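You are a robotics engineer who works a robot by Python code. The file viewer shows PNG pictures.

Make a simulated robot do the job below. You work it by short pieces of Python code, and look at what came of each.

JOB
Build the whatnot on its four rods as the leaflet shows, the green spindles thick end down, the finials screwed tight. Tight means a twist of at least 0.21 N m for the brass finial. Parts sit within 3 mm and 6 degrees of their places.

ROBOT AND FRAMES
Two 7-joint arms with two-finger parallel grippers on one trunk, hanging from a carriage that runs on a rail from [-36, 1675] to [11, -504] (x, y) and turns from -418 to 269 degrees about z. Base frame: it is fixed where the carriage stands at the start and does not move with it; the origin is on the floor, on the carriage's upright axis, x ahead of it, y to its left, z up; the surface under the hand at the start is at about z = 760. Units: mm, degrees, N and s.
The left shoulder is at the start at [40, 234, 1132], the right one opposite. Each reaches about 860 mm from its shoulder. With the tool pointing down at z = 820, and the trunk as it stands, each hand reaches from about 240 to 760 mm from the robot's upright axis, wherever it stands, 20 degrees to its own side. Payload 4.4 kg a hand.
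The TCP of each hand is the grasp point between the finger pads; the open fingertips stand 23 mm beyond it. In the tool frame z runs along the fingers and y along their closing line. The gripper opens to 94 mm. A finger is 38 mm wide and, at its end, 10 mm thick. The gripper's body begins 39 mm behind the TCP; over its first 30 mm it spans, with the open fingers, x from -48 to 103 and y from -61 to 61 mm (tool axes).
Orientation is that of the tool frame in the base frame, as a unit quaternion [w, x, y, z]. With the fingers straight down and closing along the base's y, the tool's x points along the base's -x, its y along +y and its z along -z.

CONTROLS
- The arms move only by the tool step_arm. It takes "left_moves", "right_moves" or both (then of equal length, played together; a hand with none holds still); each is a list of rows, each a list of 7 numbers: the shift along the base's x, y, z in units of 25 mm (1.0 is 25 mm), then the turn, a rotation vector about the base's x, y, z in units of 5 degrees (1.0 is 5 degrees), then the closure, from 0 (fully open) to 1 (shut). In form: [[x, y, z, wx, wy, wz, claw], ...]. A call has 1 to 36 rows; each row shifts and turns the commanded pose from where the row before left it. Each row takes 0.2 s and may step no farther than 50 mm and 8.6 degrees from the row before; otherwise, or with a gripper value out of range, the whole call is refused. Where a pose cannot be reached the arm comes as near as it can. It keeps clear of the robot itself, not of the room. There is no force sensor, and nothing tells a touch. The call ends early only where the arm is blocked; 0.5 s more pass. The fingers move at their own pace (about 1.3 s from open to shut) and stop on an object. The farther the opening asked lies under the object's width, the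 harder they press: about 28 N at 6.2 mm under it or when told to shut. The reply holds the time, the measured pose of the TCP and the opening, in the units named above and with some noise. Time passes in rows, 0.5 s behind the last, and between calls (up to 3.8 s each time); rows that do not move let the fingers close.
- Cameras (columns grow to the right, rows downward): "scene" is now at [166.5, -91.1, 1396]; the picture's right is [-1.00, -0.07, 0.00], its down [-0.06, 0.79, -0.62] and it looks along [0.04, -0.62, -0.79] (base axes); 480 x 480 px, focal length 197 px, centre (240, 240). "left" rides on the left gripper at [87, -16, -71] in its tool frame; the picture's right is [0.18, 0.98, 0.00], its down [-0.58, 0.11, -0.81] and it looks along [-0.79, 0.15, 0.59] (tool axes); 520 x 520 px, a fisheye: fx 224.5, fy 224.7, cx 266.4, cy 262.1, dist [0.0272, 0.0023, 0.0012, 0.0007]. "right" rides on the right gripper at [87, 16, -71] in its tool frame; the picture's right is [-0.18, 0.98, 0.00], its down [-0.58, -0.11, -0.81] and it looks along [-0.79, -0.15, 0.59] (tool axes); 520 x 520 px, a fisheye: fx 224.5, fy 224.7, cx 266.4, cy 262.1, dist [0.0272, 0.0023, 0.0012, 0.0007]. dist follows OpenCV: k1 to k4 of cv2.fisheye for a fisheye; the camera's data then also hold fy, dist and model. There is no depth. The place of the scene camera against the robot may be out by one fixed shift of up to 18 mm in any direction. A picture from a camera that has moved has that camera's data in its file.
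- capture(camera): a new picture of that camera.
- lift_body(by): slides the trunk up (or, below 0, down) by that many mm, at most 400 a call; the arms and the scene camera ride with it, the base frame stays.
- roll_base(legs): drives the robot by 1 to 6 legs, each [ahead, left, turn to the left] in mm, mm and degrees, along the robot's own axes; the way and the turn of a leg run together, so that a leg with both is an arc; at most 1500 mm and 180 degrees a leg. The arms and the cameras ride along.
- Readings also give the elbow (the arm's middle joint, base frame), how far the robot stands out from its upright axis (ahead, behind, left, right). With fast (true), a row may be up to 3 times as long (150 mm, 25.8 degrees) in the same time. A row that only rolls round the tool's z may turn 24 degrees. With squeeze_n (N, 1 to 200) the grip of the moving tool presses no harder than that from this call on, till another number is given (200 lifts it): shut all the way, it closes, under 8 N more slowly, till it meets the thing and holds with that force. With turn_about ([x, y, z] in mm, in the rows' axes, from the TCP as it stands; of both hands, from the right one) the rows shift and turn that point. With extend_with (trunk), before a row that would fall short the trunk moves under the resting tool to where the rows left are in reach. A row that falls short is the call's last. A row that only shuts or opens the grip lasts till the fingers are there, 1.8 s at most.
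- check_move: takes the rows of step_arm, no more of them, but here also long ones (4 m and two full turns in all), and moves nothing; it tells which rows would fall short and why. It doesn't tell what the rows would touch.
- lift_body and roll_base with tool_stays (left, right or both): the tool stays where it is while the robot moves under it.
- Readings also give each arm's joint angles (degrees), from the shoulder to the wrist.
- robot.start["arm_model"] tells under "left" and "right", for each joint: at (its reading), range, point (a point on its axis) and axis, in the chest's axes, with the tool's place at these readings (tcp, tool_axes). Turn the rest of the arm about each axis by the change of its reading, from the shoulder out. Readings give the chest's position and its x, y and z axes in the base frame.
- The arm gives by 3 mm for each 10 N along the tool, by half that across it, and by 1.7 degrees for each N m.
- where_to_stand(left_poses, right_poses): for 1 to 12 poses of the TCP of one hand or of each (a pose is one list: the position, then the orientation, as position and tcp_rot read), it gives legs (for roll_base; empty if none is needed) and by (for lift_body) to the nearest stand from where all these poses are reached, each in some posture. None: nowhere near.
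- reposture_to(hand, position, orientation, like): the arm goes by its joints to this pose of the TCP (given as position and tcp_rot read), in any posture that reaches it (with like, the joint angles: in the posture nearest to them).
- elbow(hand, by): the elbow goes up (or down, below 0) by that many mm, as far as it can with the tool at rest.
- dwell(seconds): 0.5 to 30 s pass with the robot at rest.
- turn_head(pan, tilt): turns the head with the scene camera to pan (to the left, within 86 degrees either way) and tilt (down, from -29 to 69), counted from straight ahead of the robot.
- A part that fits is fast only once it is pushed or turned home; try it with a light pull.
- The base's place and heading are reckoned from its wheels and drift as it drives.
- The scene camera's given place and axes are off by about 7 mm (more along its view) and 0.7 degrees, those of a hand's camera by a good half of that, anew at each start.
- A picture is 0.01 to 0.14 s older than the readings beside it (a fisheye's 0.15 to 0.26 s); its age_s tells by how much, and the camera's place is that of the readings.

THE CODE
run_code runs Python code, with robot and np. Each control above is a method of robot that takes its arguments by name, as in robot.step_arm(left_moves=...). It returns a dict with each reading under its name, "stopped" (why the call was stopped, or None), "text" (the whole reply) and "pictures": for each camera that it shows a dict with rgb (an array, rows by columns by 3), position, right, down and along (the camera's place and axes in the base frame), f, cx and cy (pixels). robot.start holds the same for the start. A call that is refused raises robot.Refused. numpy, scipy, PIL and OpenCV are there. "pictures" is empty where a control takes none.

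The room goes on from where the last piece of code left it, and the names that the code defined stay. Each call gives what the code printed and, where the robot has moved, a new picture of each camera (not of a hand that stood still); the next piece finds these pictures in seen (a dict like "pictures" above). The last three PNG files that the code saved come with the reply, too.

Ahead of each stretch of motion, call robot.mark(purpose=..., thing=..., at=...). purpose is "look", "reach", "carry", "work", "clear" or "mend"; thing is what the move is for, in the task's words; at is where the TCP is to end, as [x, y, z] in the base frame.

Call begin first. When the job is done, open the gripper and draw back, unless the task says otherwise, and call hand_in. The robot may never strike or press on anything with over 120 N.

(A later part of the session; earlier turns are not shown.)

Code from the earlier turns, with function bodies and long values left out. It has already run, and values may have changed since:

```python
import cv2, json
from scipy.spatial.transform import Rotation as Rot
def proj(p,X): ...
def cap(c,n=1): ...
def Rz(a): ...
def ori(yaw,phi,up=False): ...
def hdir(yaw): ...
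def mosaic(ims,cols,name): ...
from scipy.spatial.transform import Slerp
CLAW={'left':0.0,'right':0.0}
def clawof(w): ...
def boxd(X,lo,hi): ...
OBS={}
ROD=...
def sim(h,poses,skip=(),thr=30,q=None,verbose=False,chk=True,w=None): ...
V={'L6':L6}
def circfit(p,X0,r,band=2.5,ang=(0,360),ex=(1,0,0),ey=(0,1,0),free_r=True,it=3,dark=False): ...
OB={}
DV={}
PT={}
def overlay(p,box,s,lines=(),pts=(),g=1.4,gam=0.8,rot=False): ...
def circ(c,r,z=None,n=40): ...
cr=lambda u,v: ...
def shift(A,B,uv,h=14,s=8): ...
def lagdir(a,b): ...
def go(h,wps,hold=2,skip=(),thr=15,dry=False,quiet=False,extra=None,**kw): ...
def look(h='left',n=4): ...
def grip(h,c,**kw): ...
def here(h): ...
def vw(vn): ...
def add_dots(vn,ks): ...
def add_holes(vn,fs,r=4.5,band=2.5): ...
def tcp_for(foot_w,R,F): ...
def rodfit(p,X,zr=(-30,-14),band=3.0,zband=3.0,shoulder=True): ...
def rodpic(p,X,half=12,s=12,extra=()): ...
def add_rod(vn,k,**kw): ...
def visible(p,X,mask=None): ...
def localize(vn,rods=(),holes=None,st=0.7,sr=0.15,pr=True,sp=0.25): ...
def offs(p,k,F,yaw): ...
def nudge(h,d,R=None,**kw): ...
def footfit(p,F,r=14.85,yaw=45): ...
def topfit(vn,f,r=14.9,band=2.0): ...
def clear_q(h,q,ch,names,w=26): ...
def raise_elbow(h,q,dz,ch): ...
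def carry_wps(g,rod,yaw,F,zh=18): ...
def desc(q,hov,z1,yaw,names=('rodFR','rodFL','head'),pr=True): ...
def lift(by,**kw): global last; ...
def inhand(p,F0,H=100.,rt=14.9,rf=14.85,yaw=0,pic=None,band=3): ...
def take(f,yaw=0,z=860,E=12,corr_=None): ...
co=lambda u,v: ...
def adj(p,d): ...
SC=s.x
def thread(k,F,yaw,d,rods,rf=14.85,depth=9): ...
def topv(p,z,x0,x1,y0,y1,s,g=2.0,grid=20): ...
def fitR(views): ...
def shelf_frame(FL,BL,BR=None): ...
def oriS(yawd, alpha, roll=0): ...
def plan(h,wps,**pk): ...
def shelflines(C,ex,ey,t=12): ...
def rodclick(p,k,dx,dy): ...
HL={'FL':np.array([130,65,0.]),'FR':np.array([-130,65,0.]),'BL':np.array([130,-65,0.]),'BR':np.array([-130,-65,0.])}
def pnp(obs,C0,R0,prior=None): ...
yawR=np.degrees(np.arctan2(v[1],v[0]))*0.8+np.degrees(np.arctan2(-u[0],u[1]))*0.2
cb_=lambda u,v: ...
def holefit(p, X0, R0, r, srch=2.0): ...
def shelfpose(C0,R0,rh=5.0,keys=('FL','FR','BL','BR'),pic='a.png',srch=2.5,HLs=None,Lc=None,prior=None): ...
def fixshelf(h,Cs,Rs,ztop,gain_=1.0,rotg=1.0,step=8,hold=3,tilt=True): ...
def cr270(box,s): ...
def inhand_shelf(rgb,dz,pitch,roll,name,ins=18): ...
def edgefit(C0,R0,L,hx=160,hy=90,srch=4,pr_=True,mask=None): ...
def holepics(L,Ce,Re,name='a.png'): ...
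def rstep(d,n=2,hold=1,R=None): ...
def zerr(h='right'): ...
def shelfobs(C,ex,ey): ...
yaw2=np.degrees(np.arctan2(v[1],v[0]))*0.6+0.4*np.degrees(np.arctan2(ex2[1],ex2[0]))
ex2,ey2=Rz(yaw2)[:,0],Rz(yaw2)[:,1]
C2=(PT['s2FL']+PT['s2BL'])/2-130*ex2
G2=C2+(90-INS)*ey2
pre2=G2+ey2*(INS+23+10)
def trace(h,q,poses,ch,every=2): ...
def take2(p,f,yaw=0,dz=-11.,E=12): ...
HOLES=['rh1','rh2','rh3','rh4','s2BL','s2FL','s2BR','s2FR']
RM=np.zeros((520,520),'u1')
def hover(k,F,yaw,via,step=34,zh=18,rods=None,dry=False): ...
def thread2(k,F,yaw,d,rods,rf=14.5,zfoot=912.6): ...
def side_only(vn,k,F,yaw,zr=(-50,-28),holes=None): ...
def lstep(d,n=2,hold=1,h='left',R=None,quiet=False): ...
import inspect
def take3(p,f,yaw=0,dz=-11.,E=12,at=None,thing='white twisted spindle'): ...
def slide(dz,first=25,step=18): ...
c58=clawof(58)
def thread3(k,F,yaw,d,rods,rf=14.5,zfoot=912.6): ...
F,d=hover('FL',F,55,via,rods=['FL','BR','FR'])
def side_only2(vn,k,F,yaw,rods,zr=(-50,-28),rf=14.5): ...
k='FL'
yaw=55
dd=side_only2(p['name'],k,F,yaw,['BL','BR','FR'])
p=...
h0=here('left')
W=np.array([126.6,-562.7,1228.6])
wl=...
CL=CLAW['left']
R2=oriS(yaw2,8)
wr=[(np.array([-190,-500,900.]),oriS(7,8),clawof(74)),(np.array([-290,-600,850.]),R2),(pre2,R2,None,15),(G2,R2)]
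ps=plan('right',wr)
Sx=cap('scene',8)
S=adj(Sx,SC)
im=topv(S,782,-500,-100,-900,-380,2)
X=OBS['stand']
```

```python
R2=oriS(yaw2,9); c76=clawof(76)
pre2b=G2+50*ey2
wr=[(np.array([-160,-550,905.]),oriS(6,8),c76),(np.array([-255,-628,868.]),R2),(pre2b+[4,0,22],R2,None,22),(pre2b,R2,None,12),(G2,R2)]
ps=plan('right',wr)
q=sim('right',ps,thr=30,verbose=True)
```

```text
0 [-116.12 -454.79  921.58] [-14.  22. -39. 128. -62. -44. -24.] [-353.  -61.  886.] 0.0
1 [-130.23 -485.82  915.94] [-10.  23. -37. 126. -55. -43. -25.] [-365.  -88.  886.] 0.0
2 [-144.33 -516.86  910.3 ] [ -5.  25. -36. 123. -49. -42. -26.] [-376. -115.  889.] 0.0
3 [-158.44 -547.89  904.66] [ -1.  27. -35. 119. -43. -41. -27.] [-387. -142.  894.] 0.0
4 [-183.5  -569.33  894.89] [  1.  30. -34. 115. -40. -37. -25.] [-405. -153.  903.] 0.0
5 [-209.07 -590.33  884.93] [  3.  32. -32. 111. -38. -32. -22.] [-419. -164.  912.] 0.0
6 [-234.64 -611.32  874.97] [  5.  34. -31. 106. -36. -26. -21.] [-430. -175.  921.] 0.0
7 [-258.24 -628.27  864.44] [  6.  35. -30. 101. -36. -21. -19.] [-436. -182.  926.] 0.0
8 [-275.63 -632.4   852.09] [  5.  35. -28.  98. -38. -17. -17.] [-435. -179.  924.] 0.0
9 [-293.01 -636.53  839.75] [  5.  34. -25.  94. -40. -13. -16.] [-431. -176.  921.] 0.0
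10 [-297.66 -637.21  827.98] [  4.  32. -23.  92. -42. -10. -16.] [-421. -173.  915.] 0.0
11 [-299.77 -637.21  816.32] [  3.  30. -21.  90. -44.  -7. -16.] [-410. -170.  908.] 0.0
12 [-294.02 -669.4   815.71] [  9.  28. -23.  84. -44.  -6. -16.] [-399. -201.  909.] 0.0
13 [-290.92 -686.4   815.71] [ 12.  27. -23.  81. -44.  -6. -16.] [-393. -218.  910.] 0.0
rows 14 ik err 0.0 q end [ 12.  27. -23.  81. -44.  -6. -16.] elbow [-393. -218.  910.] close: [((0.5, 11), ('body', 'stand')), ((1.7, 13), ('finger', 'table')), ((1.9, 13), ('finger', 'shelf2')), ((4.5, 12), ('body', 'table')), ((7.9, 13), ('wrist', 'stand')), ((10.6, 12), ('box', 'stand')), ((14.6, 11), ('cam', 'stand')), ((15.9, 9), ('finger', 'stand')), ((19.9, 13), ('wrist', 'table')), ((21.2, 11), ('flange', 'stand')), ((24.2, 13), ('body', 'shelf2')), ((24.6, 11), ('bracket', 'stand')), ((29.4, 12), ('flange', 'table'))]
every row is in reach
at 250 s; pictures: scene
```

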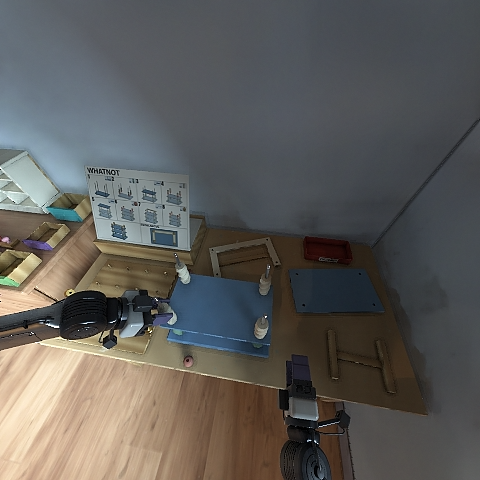

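```python
robot.mark(purpose='clear',thing='white twisted spindle',at=[float(x) for x in wl[1][0]])
grip('left',c58)
go('left',wl[:2],hold=0,ease=False)
robot.mark(purpose='look',thing='rods, to line up the shelf',at=[float(x) for x in W])
go('left',wl[2:],hold=0)
robot.mark(purpose='reach',thing='shelf',at=[float(x) for x in G2])
wr=[(np.array([-160,-550,905.]),oriS(6,8),c76),(np.array([-255,-626,870.]),R2),(pre2b+[4,2,28],R2,None,22),(pre2b+[0,0,12],R2,None,12)]
r=go('right',wr)
pr=look('right'); pl=look('left')
overlay(pr,(130,100,470,440),3,shelflines(C2,ex2,ey2),g=2.0).save('a.png')
```

```text
left t 250.7 stop None pos [ 258.3 -498.9  990.5] err [-3.37 -0.05 -2.76] rot err [-0.21  0.01 -0.53] w 58.0 q [82.7, 77.3, -107.8, 130.3, 70.0, -27.2, 2.4] elb [590.5, -240.5, 1210.8]
left t 252.5 stop None pos [ 281.3 -479.4 1108.8] err [-4.95  2.24 -2.46] rot err [-0.27 -0.01 -0.39] w 58.0 q [93.4, 86.7, -96.3, 136.5, 93.1, -42.9, -7.5] elb [603.7, -180.6, 1233.5]
left t 255.5 stop None pos [ 123.4 -562.1 1227.2] err [-2.1  0.9 -2. ] rot err [-0.19  0.15 -0.25] w 58.0 q [115.9, 35.2, -97.2, 107.9, 107.6, -89.4, 71.8] elb [427.0, -421.1, 1370.1]
right t 258.3 stop None pos [-297.8 -636.9  828. ] err [2.09 0.31 0.29] rot err [-0.27 -0.17 -0.26] w 75.5 q [3.7, 31.6, -21.9, 92.5, -40.7, -9.7, -17.2] elb [-419.3, -168.1, 910.4]
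R82 P [-301.84 -635.96  828.46] P-cmd [-1.95  1.25  0.76] rot [-0.28 -0.35 -0.03]
L83 P [ 123.42 -563.48 1227.83] P-cmd [-2.08 -0.48 -1.37] rot [-0.33  0.24 -0.2 ]
at 258 s; pictures: scene, right, left, a.png
```

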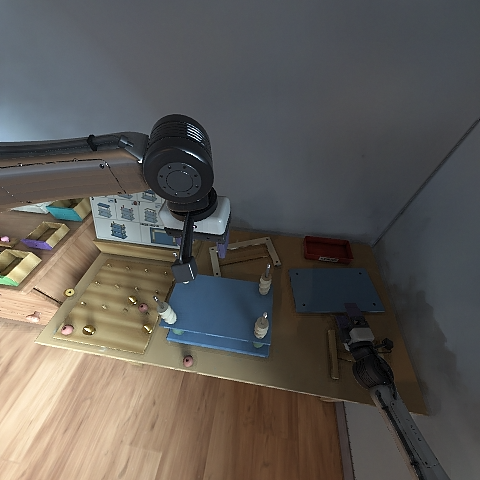

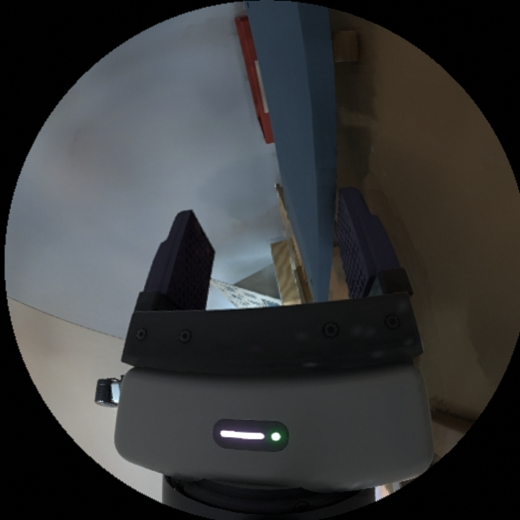

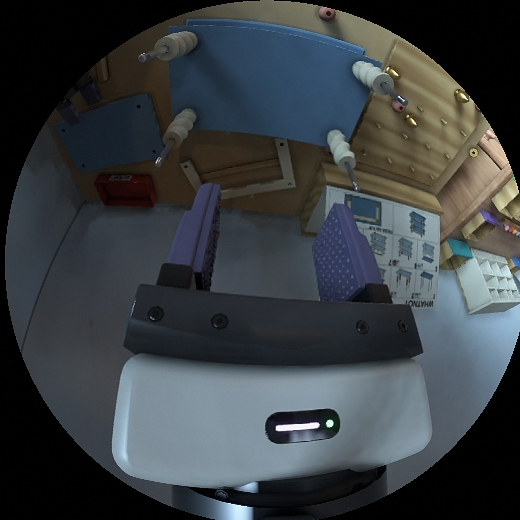

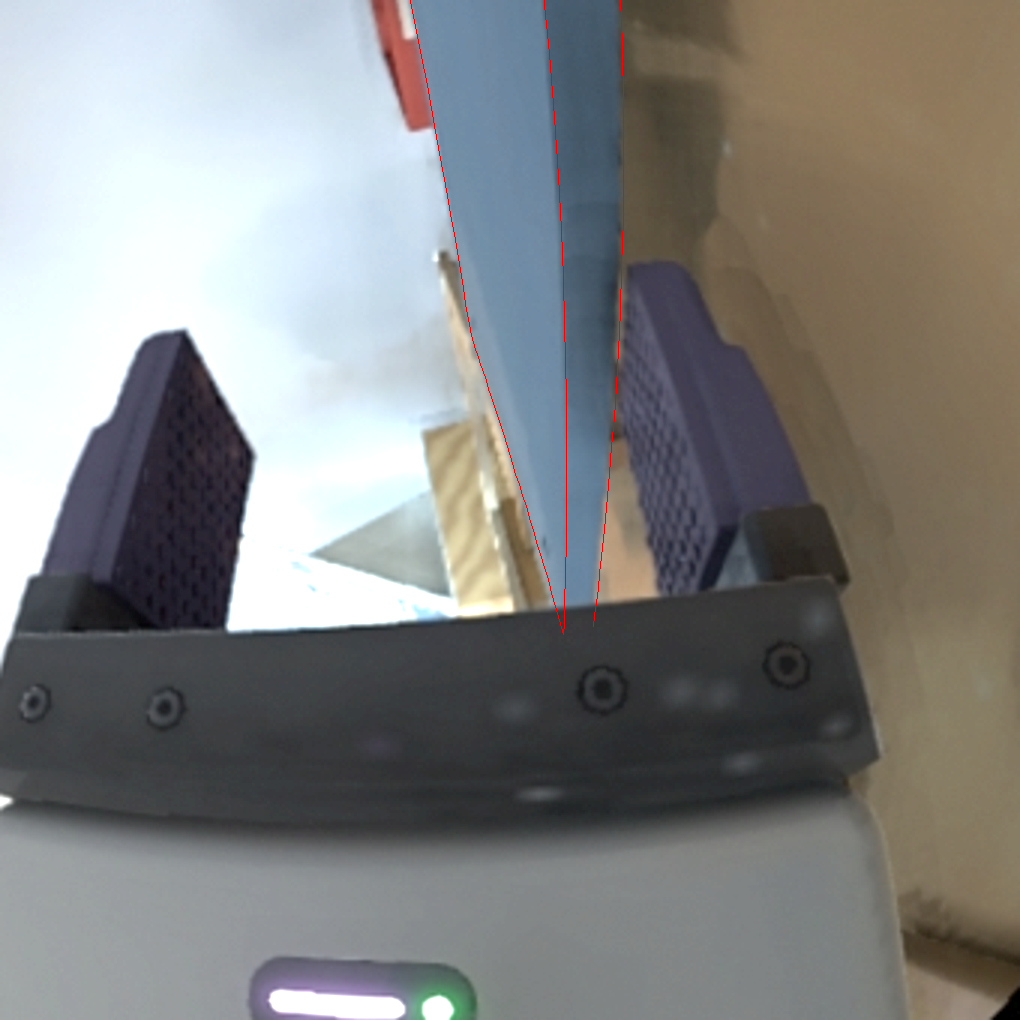

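```python
dcam=pr['P']-here('right'); print(dcam)
c=np.array([-dcam[0]*0.7,-dcam[1]*0.5,-dcam[2]*0.5])
r=go('right',[(pre2b+c+[0,-3,0],R2,None,10),(G2+c,R2,None,16)],hold=1)
pr=look('right')
overlay(pr,(130,100,470,440),3,shelflines(C2,ex2,ey2),g=2.0).save('a.png')
```

```text
[-1.02  1.97  0.16]
right t 260.1 stop None pos [-289.6 -686.6  814.9] err [ 0.6   0.79 -0.72] rot err [-0.27 -0.17 -0.26] w 75.5 q [11.6, 26.6, -23.0, 81.3, -42.0, -5.8, -18.1] elb [-390.1, -220.7, 906.9]
R84 P [-291.33 -687.14  816.71] P-cmd [-1.13  0.25  1.09] rot [-0.36 -0.33 -0.02]
at 260 s; pictures: scene, right, a.png
```

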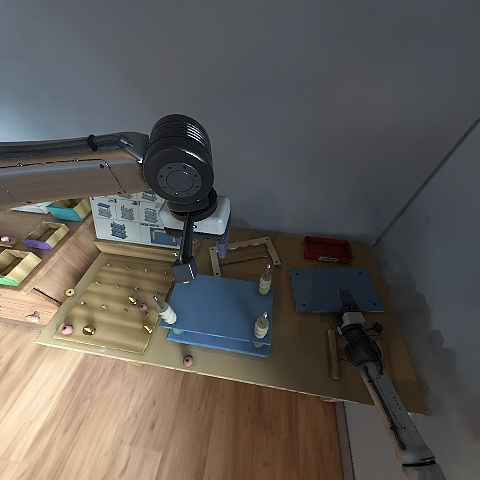

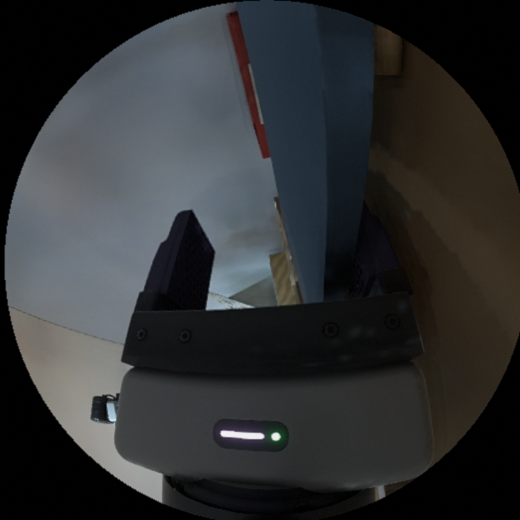

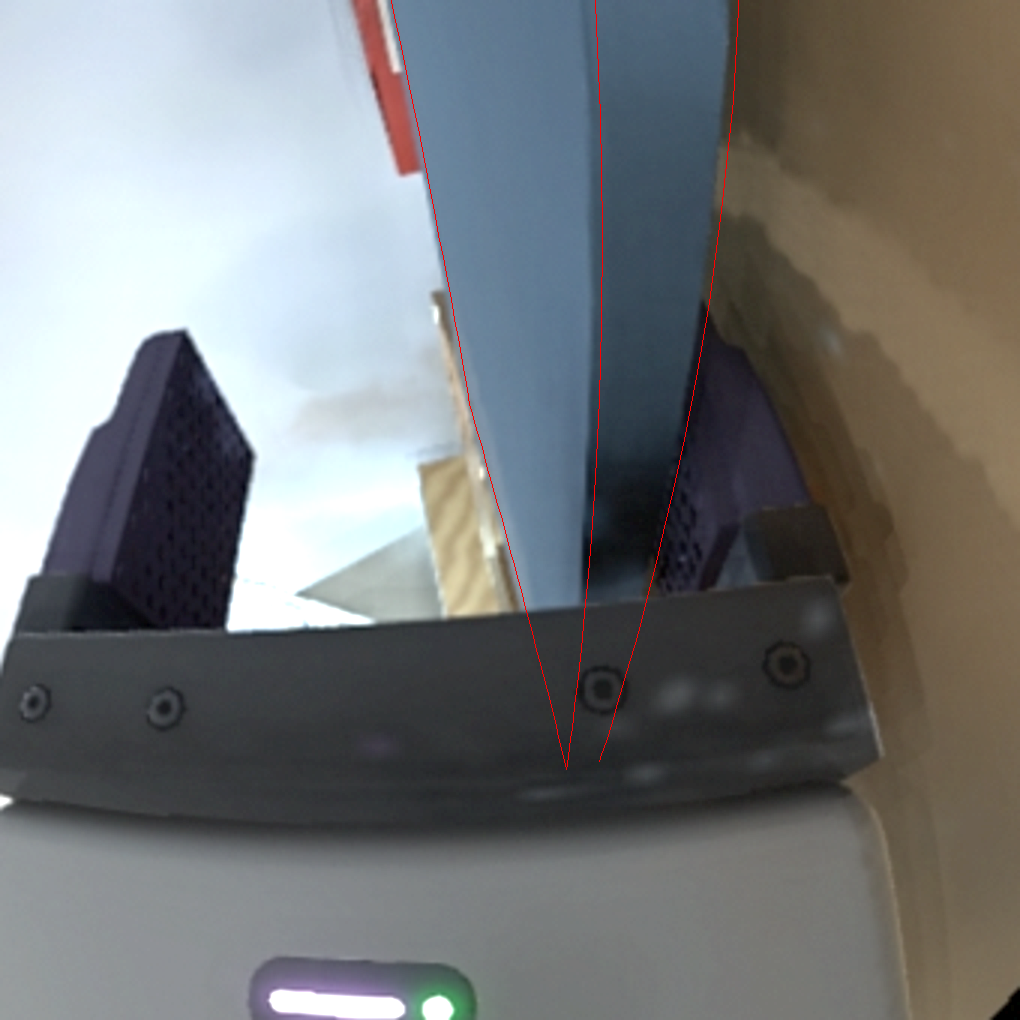

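```python
Tt=np.array([121,-503.8,1093.])
grip('right',1.0); OBS.pop('shelf2',None)
robot.mark(purpose='carry',thing='shelf',at=[121.,-504.,1008.])
g2=here('right')
r=go('right',[(g2+[0,0,18],R2,None,9),(g2+[0,0,50],oriS(yaw2,0),None,12)],hold=1)
pr=look('right')
Csh=pr['P']-71*ey2+[0,0,6]
overlay(pr,(130,100,470,440),3,shelflines(Csh,ex2,ey2),g=2.0).save('a.png')
wc=[(np.array([-280,-660,950.]),oriS(8,0)),(np.array([-250,-615,1070.]),oriS(5,0)),(np.array([-190,-585,1120.]),oriS(3,0)),(np.array([-60,-545,1128.]),oriS(yawR,0)),(np.array([50,-508,1122.]),None),(Tt+[0,0,8],None,None,18)]
q=sim('right',plan('right',wc,step=30),thr=35,verbose=True,w=12)
```

```text
right t 262.2 stop None pos [-290.  -687.3  813.7] err [ 0.2   0.09 -1.92] rot err [ 0.29 -0.05 -0.01] w 11.9 q [12.0, 27.2, -24.1, 81.3, -41.3, -6.5, -17.9] elb [-393.6, -221.6, 906.1]
right t 264.0 stop None pos [-291.2 -687.2  864.9] err [-1.    0.19 -0.72] rot err [-0.07 -0.17 -0.12] w 11.9 q [9.0, 22.0, -13.8, 86.4, -46.4, -0.7, -20.1] elb [-369.0, -208.4, 890.4]
R85 P [-290.72 -686.6   866.4 ] P-cmd [-0.52  0.78  0.78] rot [ 0.01 -0.36 -0.15]
0 [-288.35 -682.72  879.54] [  9.  25. -17.  90. -45.  -5. -19.] [-384. -204.  899.] 0.0
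1 [-284.65 -673.38  907.37] [  9.  30. -21.  96. -41. -12. -17.] [-412. -203.  913.] 0.0
2 [-280.96 -664.04  935.19] [ 10.  35. -25. 102. -37. -19. -18.] [-436. -204.  928.] 0.0
3 [-275.77 -654.33  962.6 ] [ 11.  38. -27. 108. -33. -26. -19.] [-453. -207.  941.] 0.0
4 [-269.03 -644.21  989.57] [ 13.  41. -29. 113. -30. -31. -21.] [-466. -211.  952.] 0.0
5 [-262.28 -634.1  1016.54] [ 14.  42. -30. 118. -26. -37. -23.] [-475. -216.  962.] 0.0
6 [-255.54 -623.99 1043.51] [ 16.  44. -31. 123. -23. -43. -25.] [-482. -223.  970.] 0.0
7 [-248.22 -613.85 1070.11] [ 18.  45. -32. 127. -20. -48. -27.] [-485. -232.  977.] 0.0
8 [-227.   -603.24 1087.79] [ 21.  42. -34. 131. -19. -54. -30.] [-474. -245.  972.] 0.0
9 [-205.79 -592.64 1105.47] [ 23.  39. -35. 134. -19. -61. -33.] [-458. -261.  967.] 0.0
10 [-183.09 -582.44 1119.77] [ 25.  36. -38. 136. -20. -67. -36.] [-438. -278.  959.] 0.0
11 [-154.86 -573.75 1121.51] [ 27.  31. -41. 137. -23. -71. -38.] [-410. -289.  947.] 0.0
12 [-126.64 -565.07 1123.25] [ 27.  26. -44. 137. -27. -75. -40.] [-380. -299.  937.] 0.0
13 [ -98.41 -556.38 1124.98] [ 28.  21. -47. 136. -31. -78. -42.] [-350. -308.  928.] 0.0
14 [ -70.18 -547.7  1126.72] [ 29.  17. -51. 135. -35. -81. -43.] [-319. -314.  922.] 0.0
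15 [ -42.09 -538.57 1126.48] [ 29.  12. -54. 134. -39. -83. -44.] [-290. -317.  918.] 0.0
16 [ -14.09 -529.15 1124.95] [ 29.   8. -57. 132. -43. -84. -45.] [-263. -318.  914.] 0.0
17 [  13.91 -519.73 1123.43] [ 29.   4. -60. 130. -46. -86. -45.] [-236. -317.  912.] 0.0
18 [  41.92 -510.31 1121.9 ] [ 29.   1. -63. 127. -50. -87. -44.] [-210. -315.  912.] 0.0
19 [  62.45 -506.59 1118.  ] [ 29.  -2. -64. 124. -52. -87. -44.] [-194. -314.  913.] 0.0
20 [  79.45 -505.59 1112.97] [ 29.  -4. -66. 121. -53. -87. -42.] [-181. -312.  913.] 0.0
21 [  96.44 -504.58 1107.95] [ 29.  -6. -67. 119. -54. -87. -41.] [-169. -310.  915.] 0.0
22 [ 113.44 -503.58 1102.92] [ 29.  -8. -68. 116. -56. -86. -40.] [-157. -309.  916.] 0.0
23 [ 121.93 -503.08 1100.41] [ 29.  -8. -68. 114. -56. -86. -39.] [-151. -308.  917.] 0.0
rows 24 ik err 0.0 q end [ 29.  -8. -68. 114. -56. -86. -39.] elbow [-151. -308.  917.] close: [((-12.7, 7), ('elbow', 'wall')), ((-8.7, 7), ('upper', 'wall')), ((4.3, 7), ('fore2', 'wall')), ((12.8, 15), ('body', 'rodFR'))]
every row is in reach
at 264 s; pictures: scene, right, a.png
```

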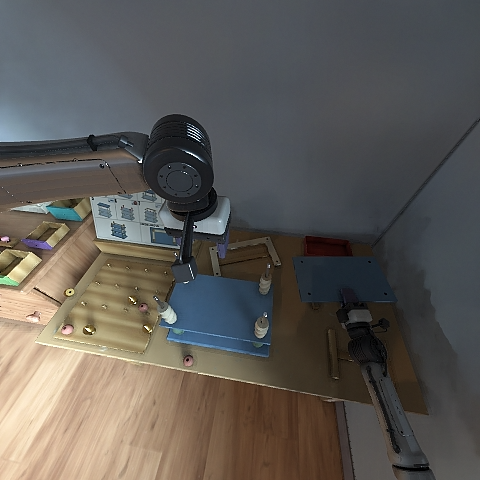

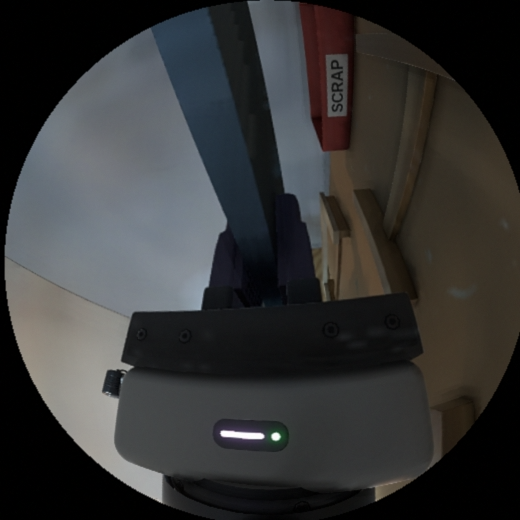

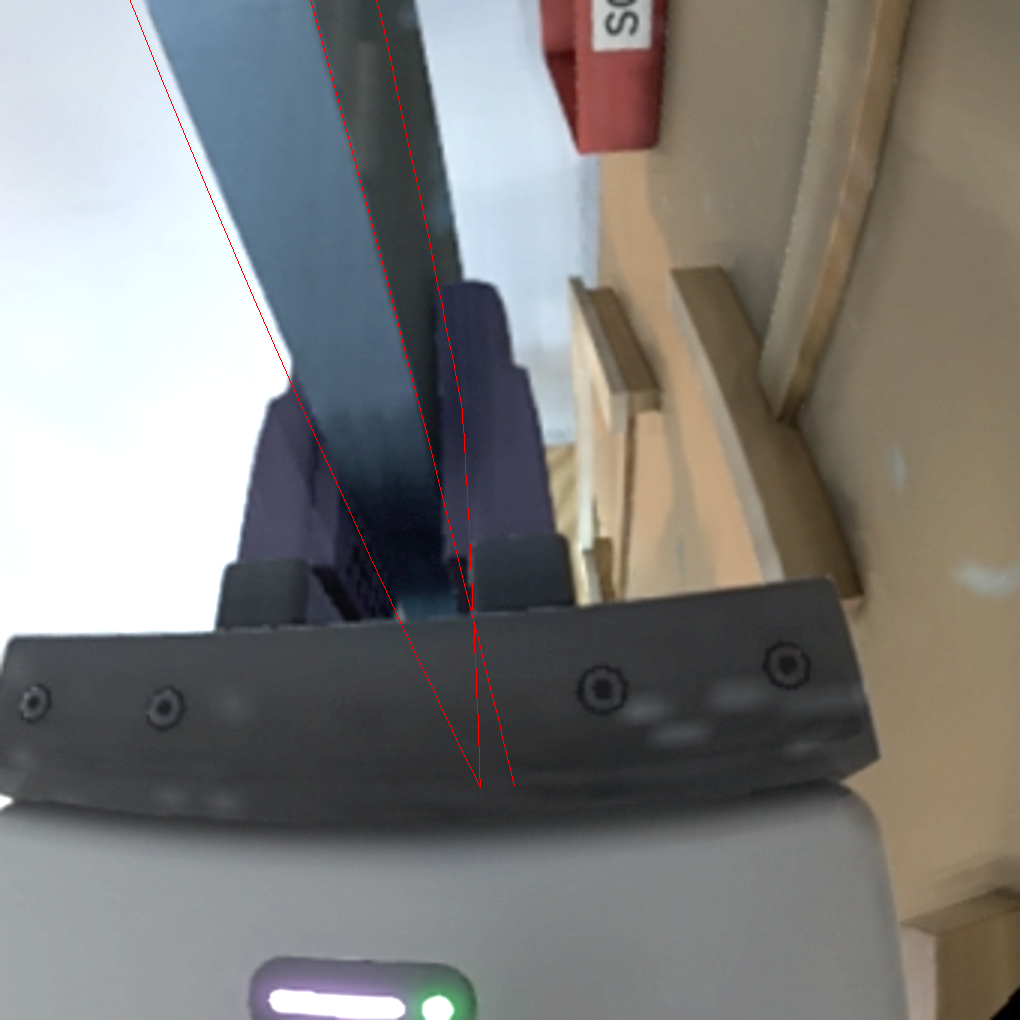

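```python
def shelf_clear(ps,names=('rodFR','rodBR','rodFL','rodBL','wBR','wFR','shelfA','wall','leaflet')):
    out={}
    for i,(p_,R_,c_) in enumerate(ps):
        for k in names:
            L=(OBS[k]-p_)@R_; d=boxd(L,[-160,-6,-19],[160,6,161]).min()
            if d<40 and (k not in out or d<out[k][0]): out[k]=(round(d,1),i)
    print('shelf clearance',out)
wc=[(np.array([-240,-700,950.]),oriS(4,0)),(np.array([-195,-695,1075.]),oriS(yawR,0)),(np.array([-160,-650,1122.]),None),(np.array([-70,-540,1135.]),None),(np.array([40,-506,1125.]),None),(Tt+[0,0,8],None,None,18)]
ps=plan('right',wc,step=30)
q=sim('right',ps,thr=35,verbose=True,w=12); shelf_clear(ps)
```

```text
0 [-282.61 -689.15  878.07] [ 10.  24. -17.  89. -45.  -5. -19.] [-376. -210.  897.] 0.0
1 [-267.42 -692.68  902.95] [ 12.  26. -22.  93. -43. -14. -19.] [-388. -221.  906.] 0.0
2 [-252.23 -696.22  927.84] [ 15.  28. -26.  96. -40. -21. -20.] [-395. -234.  913.] 0.0
3 [-237.74 -699.13  953.09] [ 18.  28. -29.  99. -36. -28. -23.] [-397. -248.  919.] 0.0
4 [-227.8  -698.02  980.7 ] [ 20.  29. -31. 103. -32. -34. -26.] [-403. -260.  928.] 0.0
5 [-217.86 -696.92 1008.32] [ 23.  30. -33. 106. -29. -39. -28.] [-406. -272.  935.] 0.0
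6 [-207.92 -695.81 1035.93] [ 25.  30. -34. 109. -26. -44. -31.] [-406. -286.  943.] 0.0
7 [-197.98 -694.71 1063.54] [ 28.  29. -35. 112. -23. -49. -33.] [-403. -301.  950.] 0.0
8 [-185.63 -683.43 1085.74] [ 30.  29. -36. 115. -22. -53. -36.] [-399. -309.  953.] 0.0
9 [-171.72 -665.54 1104.42] [ 30.  28. -37. 120. -21. -59. -38.] [-394. -313.  953.] 0.0
10 [-157.39 -647.22 1121.65] [ 31.  27. -38. 124. -21. -64. -40.] [-386. -319.  952.] 0.0
11 [-138.87 -624.59 1124.32] [ 30.  25. -39. 127. -23. -68. -41.] [-373. -317.  944.] 0.0
12 [-120.35 -601.95 1127.  ] [ 29.  22. -41. 130. -26. -71. -42.] [-358. -315.  936.] 0.0
13 [-101.83 -579.32 1129.67] [ 29.  20. -44. 133. -29. -75. -44.] [-341. -313.  929.] 0.0
14 [ -83.31 -556.68 1132.35] [ 28.  17. -47. 136. -33. -79. -45.] [-322. -311.  921.] 0.0
15 [ -62.61 -537.28 1133.82] [ 28.  14. -50. 137. -37. -82. -47.] [-300. -310.  915.] 0.0
16 [ -34.65 -528.64 1131.28] [ 27.  10. -53. 135. -41. -83. -47.] [-273. -310.  911.] 0.0
17 [  -6.7  -520.   1128.74] [ 27.   6. -57. 133. -45. -84. -47.] [-247. -309.  908.] 0.0
18 [  21.25 -511.36 1126.2 ] [ 27.   2. -60. 130. -48. -85. -47.] [-221. -308.  907.] 0.0
19 [  45.93 -505.14 1122.92] [ 27.  -1. -62. 127. -51. -86. -46.] [-200. -305.  907.] 0.0
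20 [  62.82 -504.68 1117.92] [ 27.  -3. -63. 124. -53. -86. -45.] [-188. -304.  908.] 0.0
21 [  79.71 -504.22 1112.92] [ 27.  -5. -65. 122. -54. -85. -44.] [-176. -303.  909.] 0.0
22 [  96.6  -503.76 1107.91] [ 27.  -6. -66. 119. -55. -85. -42.] [-164. -301.  910.] 0.0
23 [ 113.49 -503.3  1102.91] [ 27.  -8. -67. 116. -57. -85. -41.] [-153. -300.  912.] 0.0
24 [ 121.93 -503.08 1100.41] [ 27.  -9. -67. 114. -57. -85. -40.] [-147. -299.  914.] 0.0
rows 25 ik err 0.0 q end [ 27.  -9. -67. 114. -57. -85. -40.] elbow [-147. -299.  914.] close: [((22.2, 16), ('body', 'rodFR'))]
every row is in reach
shelf clearance {'rodBR': (np.float64(27.0), 8), 'rodFR': (np.float64(29.4), 24), 'rodFL': (np.float64(29.4), 24), 'rodBL': (np.float64(29.4), 24)}
at 264 s; pictures: scene
```

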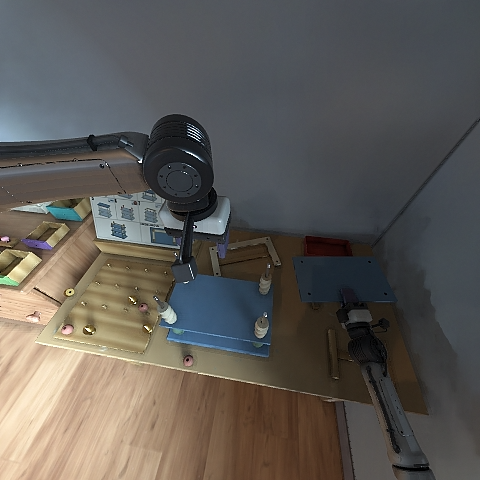

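```python
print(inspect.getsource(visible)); print(HOLES); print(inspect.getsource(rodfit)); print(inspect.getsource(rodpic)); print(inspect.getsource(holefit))
print(type(RM), getattr(RM,'shape',None))
p,_=localize('L83',[])
L=cap('left',10); pq=dict(p); pq['rgb']=L['rgb']
print('moved',L['position']-V['L83']['position'],[shift(V['L83'],L,uv)[0] for uv in ((420,222),(485,215),(285,170))])
mosaic([overlay(pq,(u-12,v-12,u+12,v+12),14,[circ(ROD[k],2.8),circ(ROD[k]-[0,0,12],4)],g=1.6) for k in HL for u,v in [proj(pq,ROD[k])]]+[overlay(pq,(u-12,v-12,u+12,v+12),14,[],g=1.6) for k in HL for u,v in [proj(pq,ROD[k])]],4,'a.png')
```

```text
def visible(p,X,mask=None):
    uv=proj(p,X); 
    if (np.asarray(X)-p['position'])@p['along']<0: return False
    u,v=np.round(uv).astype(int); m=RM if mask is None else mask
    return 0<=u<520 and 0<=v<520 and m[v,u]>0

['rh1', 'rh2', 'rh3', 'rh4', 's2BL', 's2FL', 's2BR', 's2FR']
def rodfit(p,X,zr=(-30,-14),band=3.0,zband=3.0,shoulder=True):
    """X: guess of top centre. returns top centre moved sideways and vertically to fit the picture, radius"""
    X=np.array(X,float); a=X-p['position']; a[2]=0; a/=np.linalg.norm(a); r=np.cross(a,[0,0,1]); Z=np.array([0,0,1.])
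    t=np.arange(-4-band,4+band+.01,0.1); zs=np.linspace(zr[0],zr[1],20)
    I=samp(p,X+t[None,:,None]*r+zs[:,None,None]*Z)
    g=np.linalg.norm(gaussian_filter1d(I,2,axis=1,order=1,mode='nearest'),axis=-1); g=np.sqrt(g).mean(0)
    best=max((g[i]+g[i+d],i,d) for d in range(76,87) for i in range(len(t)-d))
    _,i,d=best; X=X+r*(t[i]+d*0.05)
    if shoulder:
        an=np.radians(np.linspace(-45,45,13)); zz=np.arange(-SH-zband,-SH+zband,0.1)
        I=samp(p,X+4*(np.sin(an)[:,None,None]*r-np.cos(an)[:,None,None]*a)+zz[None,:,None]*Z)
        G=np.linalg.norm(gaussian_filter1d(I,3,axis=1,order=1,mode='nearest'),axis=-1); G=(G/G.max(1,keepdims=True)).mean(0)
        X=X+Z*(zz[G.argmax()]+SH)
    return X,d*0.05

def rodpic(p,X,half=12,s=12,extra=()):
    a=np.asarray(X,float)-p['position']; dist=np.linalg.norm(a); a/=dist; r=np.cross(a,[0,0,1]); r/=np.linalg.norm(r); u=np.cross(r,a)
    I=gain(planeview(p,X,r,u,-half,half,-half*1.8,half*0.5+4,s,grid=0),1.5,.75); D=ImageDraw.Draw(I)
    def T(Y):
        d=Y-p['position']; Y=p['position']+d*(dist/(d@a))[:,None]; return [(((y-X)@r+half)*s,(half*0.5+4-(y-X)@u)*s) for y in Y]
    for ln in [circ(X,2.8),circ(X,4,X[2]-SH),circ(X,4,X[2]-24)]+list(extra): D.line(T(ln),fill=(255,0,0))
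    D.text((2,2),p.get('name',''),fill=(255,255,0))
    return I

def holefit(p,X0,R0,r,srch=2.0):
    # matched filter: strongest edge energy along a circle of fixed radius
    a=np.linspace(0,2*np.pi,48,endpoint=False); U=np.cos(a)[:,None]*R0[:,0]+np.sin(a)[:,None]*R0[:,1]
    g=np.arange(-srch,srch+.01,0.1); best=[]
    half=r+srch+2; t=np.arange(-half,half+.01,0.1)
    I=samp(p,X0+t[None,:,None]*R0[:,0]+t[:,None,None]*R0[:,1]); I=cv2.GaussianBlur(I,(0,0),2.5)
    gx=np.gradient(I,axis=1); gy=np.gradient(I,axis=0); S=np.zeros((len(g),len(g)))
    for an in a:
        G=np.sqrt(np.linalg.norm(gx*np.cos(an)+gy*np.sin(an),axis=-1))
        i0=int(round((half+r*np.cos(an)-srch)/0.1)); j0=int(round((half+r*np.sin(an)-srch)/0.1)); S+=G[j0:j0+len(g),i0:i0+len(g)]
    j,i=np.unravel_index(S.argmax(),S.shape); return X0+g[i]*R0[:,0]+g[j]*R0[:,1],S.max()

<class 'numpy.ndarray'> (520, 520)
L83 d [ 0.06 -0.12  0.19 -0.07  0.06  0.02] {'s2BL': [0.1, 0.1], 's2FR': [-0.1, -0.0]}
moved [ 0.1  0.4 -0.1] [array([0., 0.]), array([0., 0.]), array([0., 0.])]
at 264 s; pictures: a.png
```

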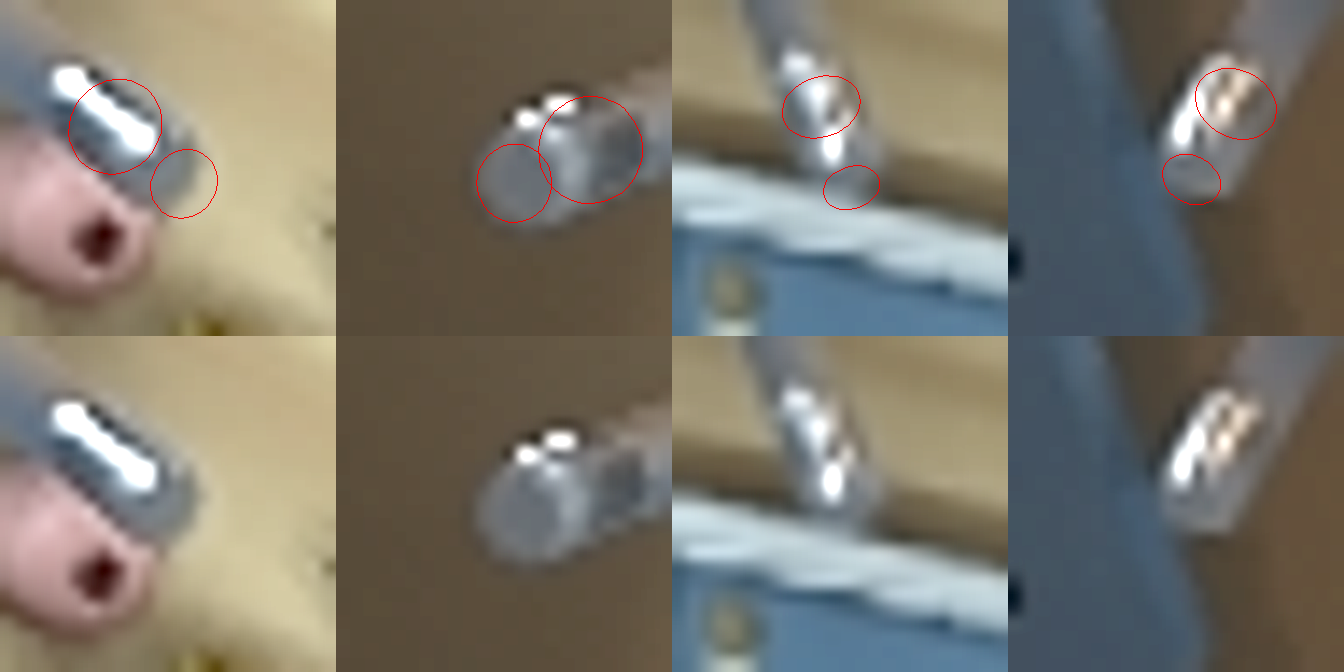

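```python
RMold=RM.copy()
m=np.zeros((520,520),np.uint8); cv2.circle(m,(266,262),252,1,-1)
cv2.fillPoly(m,[np.array([[195,178],[228,178],[216,288],[318,296],[308,235],[333,198],[358,205],[392,285],[420,300],[440,400],[440,520],[100,520],[105,380],[130,280],[156,262]])],0)
RM=m; RMopen=m
for k in list(OB):
    if k[0]=='L83': OB.pop(k)
DV.pop('L83',None)
p=vw('L83')
for f in HOLES:
    X,rr,e=circfit(p,PT[f],4.7,band=3.5,dark=True); print(f,visible(p,PT[f]),proj(p,PT[f]).round(1),X-PT[f],round(rr,2),round(e,2))
mosaic([overlay(p,(u-10,v-10,u+10,v+10),12,[circ(PT[f],5)],g=1.8) for f in HOLES for u,v in [proj(p,PT[f])]],4,'a.png')
print([k for k in PT])
```

```text
rh1 True [281.5 144.5] [-0.93  1.48  0.  ] 4.58 0.26
rh2 True [289.7 184.5] [-1.68  2.16  0.  ] 5.39 0.28
rh3 True [185.6 166.8] [-0.02  1.99  0.  ] 4.43 0.58
rh4 False [204.8 199.9] [-0.06  0.48  0.  ] 2.69 0.55
s2BL True [153.5 151.5] [0.39 1.47 0.  ] 4.81 0.36
s2FL True [137.8 106.5] [1.34 1.13 0.  ] 4.54 0.42
s2BR True [ 82.7 165.8] [1.58 1.69 0.  ] 4.57 0.46
s2FR True [ 62.6 130.4] [1.75 1.25 0.  ] 4.93 0.3
['bB', 'g1', 'g2', 'g3', 'g4', 'lf0', 'lf1', 'lf10', 'lf11', 'lf12', 'lf13', 'lf15', 'lf17', 'lf19', 'lf2', 'lf22', 'lf28', 'lf29', 'lf3', 'lf4', 'lf6', 'lf9', 'rh1', 'rh2', 'rh3', 'rh4', 's2BL', 's2BR', 's2FL', 's2FR', 'w1', 'w2', 'w3', 'w4', 'dot0', 'dot1', 'dot2', 'rodBL', 'rodBR', 'rodFL', 'rodFR', 's1FL', 's1BL', 's1BR', 'g3b', 'gtBL', 'gtFL']
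at 264 s; pictures: a.png
```

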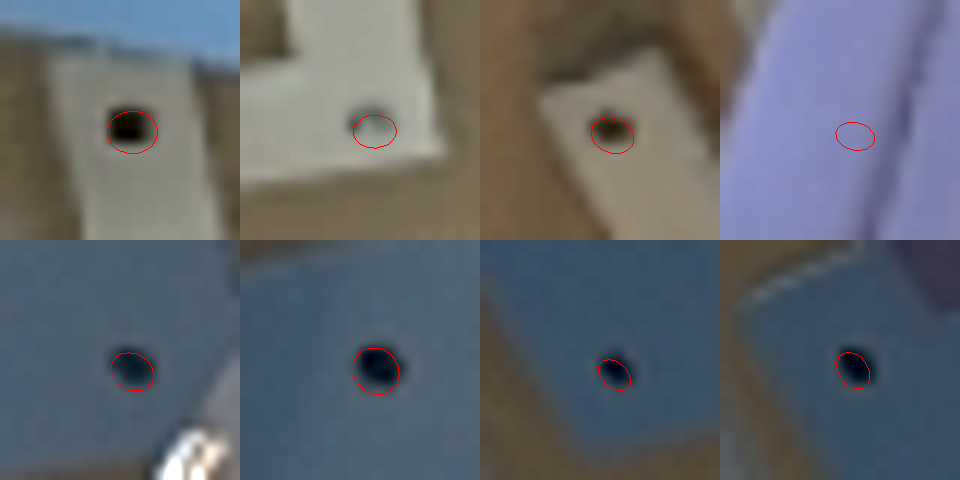

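```python
p=vw('L83')
for f in ['rh1','rh2','rh3','s2BL','s2FL','s2BR','s2FR']:
    X,rr,e=circfit(p,PT[f],4.7,band=3.5,dark=True); OB[('L83',f)]=proj(p,X)
p,_=localize('L83',[],holes=[],st=1.0,sr=0.25,sp=0.2)
pq=dict(p); pq['rgb']=L['rgb']
mosaic([overlay(pq,(u-10,v-10,u+10,v+10),16,[circ(ROD[k],2.8),circ(ROD[k]-[0,0,1],3.8),circ(ROD[k]-[0,0,12],4)],g=1.6) for k in HL for u,v in [np.round(proj(pq,ROD[k])).astype(int)]]+[overlay(pq,(u-10,v-10,u+10,v+10),16,[],g=1.6) for k in HL for u,v in [np.round(proj(pq,ROD[k])).astype(int)]],4,'a.png')
for k in HL:
    print(k,proj(pq,ROD[k]), rodfit(pq,ROD[k],zr=(-50,-20),shoulder=False)[0]-ROD[k])
```

```text
L83 d [ 0.3   0.27  1.99 -0.06 -0.02  0.02] {'rh1': [0.0, 0.0], 'rh2': [0.2, 0.1], 'rh3': [0.1, 0.0], 's2BL': [0.0, -0.1], 's2FL': [-0.3, 0.0], 's2BR': [-0.0, -0.1], 's2FR': [-0.0, -0.0]}
FL [405.32 103.09] [0.05 0.24 0.  ]
FR [140.57  58.73] [-0.1   0.28  0.  ]
BL [356.55 190.08] [0.37 0.34 0.  ]
BR [156.75 164.86] [-0.13  0.08  0.  ]
at 264 s; pictures: a.png
```

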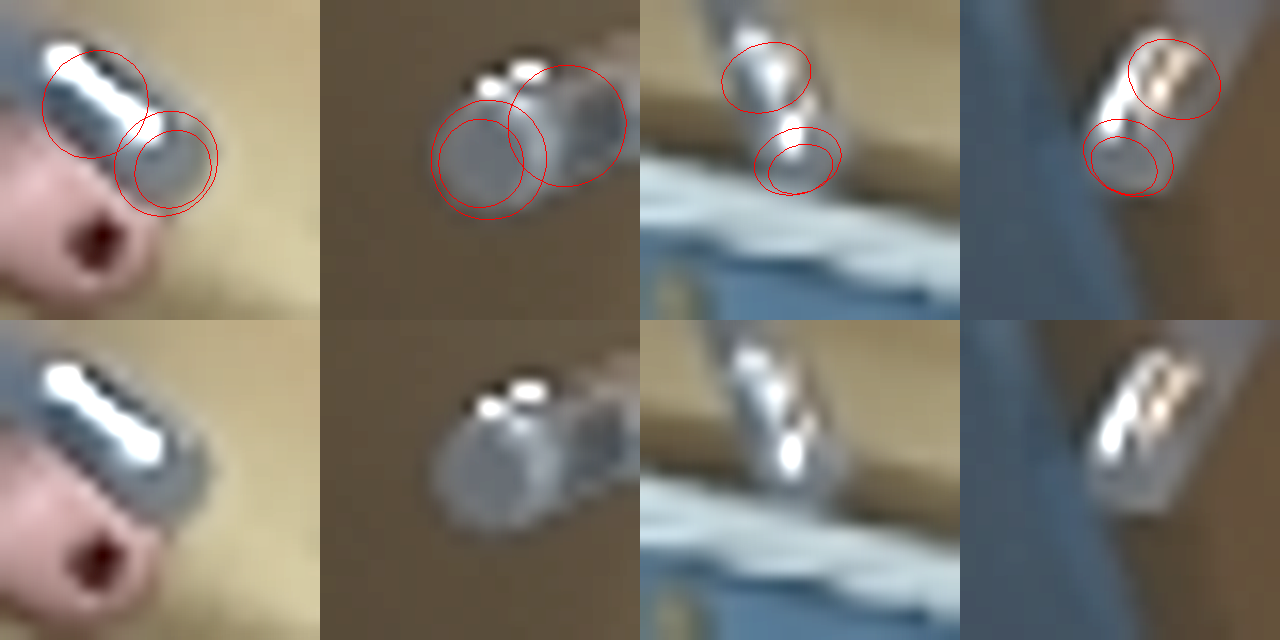

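```python
for k,dv in dict(FL=(-0.5,-0.3),FR=(0.3,-0.2),BL=(0,-0.35),BR=(0.2,-0.2)).items():
    PT['rod'+k]=ROD[k].copy(); OB[('L83','rod'+k)]=proj(pq,ROD[k])+dv
p,_=localize('L83',[],holes=[],st=1.5,sr=0.25,sp=0.2)
vO='L83'; V[vO]=dict(V[vO]); 
for f in ['s2BL','s2FL','s2BR','s2FR']: HOLES.remove(f)
r=go('right',wc,step=30,hold=3)
pr=look('right')
Rs=Rz(yawR); Cs=pr['P']+Rs@np.array([0,-71,6.])
L=cap('left',8)
Ce,Re=edgefit(Cs,Rs,L)
Cs,Rs=shelfpose(Ce,Re,Lc=L)
```

```text
L83 d [ 0.21  0.11  2.72 -0.01 -0.05  0.02] {'rh1': [-0.1, 0.0], 'rh2': [0.1, 0.0], 'rh3': [0.1, 0.0], 's2BL': [0.1, -0.1], 's2FL': [-0.2, 0.1], 's2BR': [0.0, -0.0], 's2FR': [0.0, 0.0], 'rodFL': [0.1, -0.0], 'rodFR': [0.0, 0.1], 'rodBL': [-0.1, -0.0], 'rodBR': [-0.0, -0.1]}
right t 270.4 stop None pos [ 122.  -501.1 1099. ] err [ 0.07  1.98 -1.41] rot err [-0.32 -0.41 -0.21] w 11.9 q [26.3, -9.5, -67.0, 113.7, -58.3, -83.9, -39.6] elb [-143.6, -295.4, 912.3]
R86 P [ 123.31 -501.38 1100.35] P-cmd [ 1.38  1.69 -0.05] rot [-0.28 -0.34 -0.19]
edges C [ 123.71 -577.35 1107.47] off [ 0.81 -2.3  43.02] rot [-0.31 -0.08  1.28] n 90 med res 0.08
left cam moved [ 0.1  0.3 -0.1] [array([0., 0.]), array([0., 0.])]
C [ 123.54 -577.74 1107.48] rot [ 0.01 -0.02  1.29] res px 0.16 sd [0.18 0.09 0.13 0.1  0.12 0.05]
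FL [ 0.39 -2.84 42.32]
FR [ 0.74 -2.65 43.64]
BL [ 0.75 -2.45 42.92]
BR [ 0.68 -2.84 43.22]
at 270 s; pictures: scene, right, a.png
```

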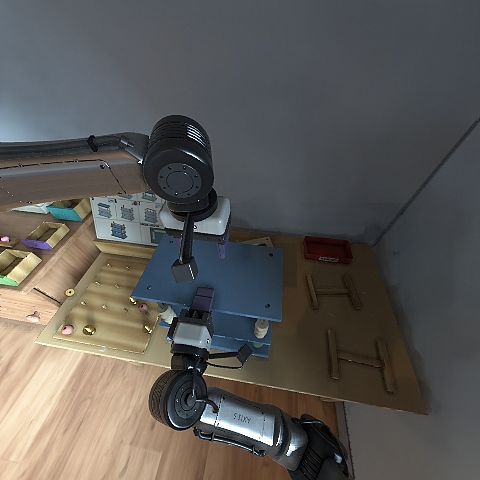

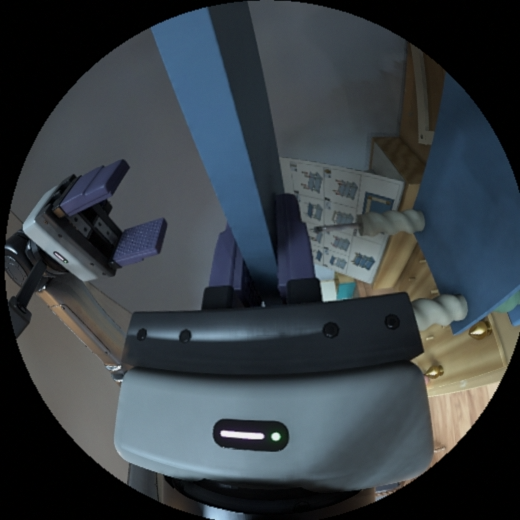

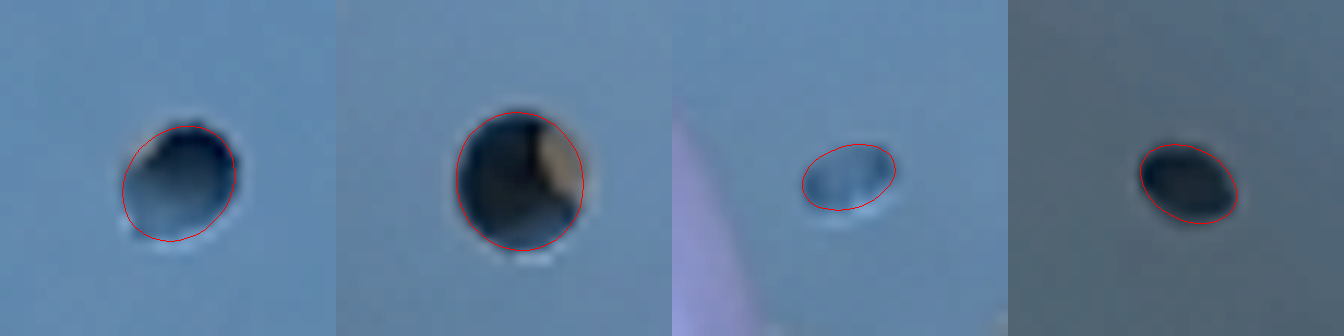

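```python
Cm=(Cs+Ce)/2
Cg,Rg=fixshelf('right',Cm,Rs,1082.0,tilt=False,step=10)
L=cap('left',8); Ce,Re=edgefit(Cg,Rg,L); Cs,Rs=shelfpose(Ce,Re,Lc=L); print(zerr('right'))
```

```text
right t 271.8 stop None pos [ 122.  -501.3 1073.8] err [ 0.75 -0.72 -1.13] rot err [-0.32 -0.41 -0.17] w 11.9 q [24.5, -7.7, -68.1, 112.3, -59.8, -82.3, -36.3] elb [-152.7, -284.7, 905.7]
edges C [ 122.14 -575.87 1081.38] off [-0.76 -0.82 16.93] rot [-0.29 -0.12  0.76] n 94 med res 0.08
left cam moved [ 0.   0.2 -0.1] [array([0., 0.]), array([0. , 0.2])]
C [ 121.84 -575.92 1081.4 ] rot [-0.27 -0.2   0.87] res px 0.12 sd [0.19 0.1  0.15 0.12 0.14 0.05]
FL [-0.81 -1.96 16.32]
FR [-0.49  0.14 16.86]
BL [-1.41 -1.59 17.55]
BR [-1.52 -0.06 17.07]
-1.131130129527719
at 272 s; pictures: scene, right, a.png
```

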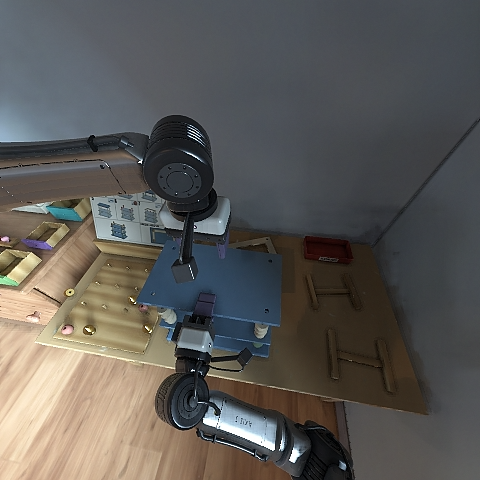

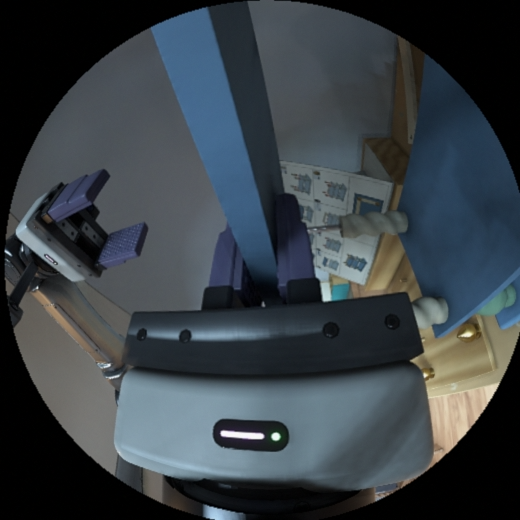

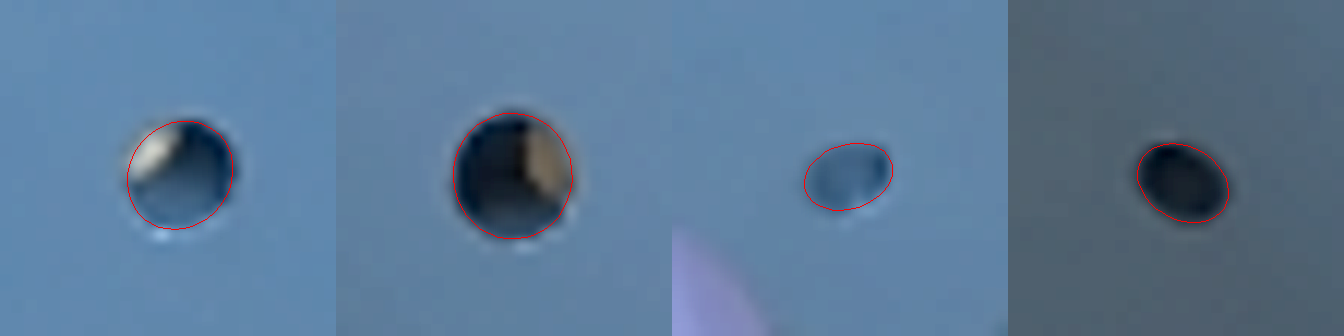

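```python
def meas_shelf(C,R,keys=('FL','FR','BL','BR'),holes=True):
    L=cap('left',8); Ce,Re=edgefit(C,R,L)
    if not holes: return Ce,Re,L
    Cs,Rs=shelfpose(Ce,Re,Lc=L,keys=keys); return (Cs+Ce)/2,Slerp([0,1],Rot.from_matrix([Rs,Re]))(0.5).as_matrix(),L
Cm=(Cs+Ce)/2; Rm=Slerp([0,1],Rot.from_matrix([Rs,Re]))(0.5).as_matrix()
Cg,Rg=fixshelf('right',Cm,Rm,1079.3,tilt=False,step=8,hold=2)
Cm,Rm,L=meas_shelf(Cg,Rg); print(zerr('right'))
```

```text
right t 272.5 stop None pos [ 121.9 -499.4 1073.9] err [0.33 0.35 1.06] rot err [-0.48 -0.25 -0.13] w 11.9 q [24.4, -7.4, -68.3, 112.7, -59.6, -82.0, -36.1] elb [-161.3, -284.7, 903.3]
edges C [ 122.2  -574.79 1080.74] off [-0.7   0.27 16.28] rot [-0.3  -0.19  1.19] n 94 med res 0.09
left cam moved [ 0.   0.3 -0.1] [array([0., 0.]), array([0., 0.])]
C [ 121.89 -575.   1080.82] rot [-0.29 -0.29  1.35] res px 0.17 sd [0.19 0.1  0.15 0.12 0.14 0.05]
FL [-1.32  0.03 15.92]
FR [-0.96 -0.03 16.04]
BL [-0.84  0.43 17.21]
BR [-0.91 -0.22 16.31]
1.0583792906095368
at 273 s; pictures: scene, a.png
```

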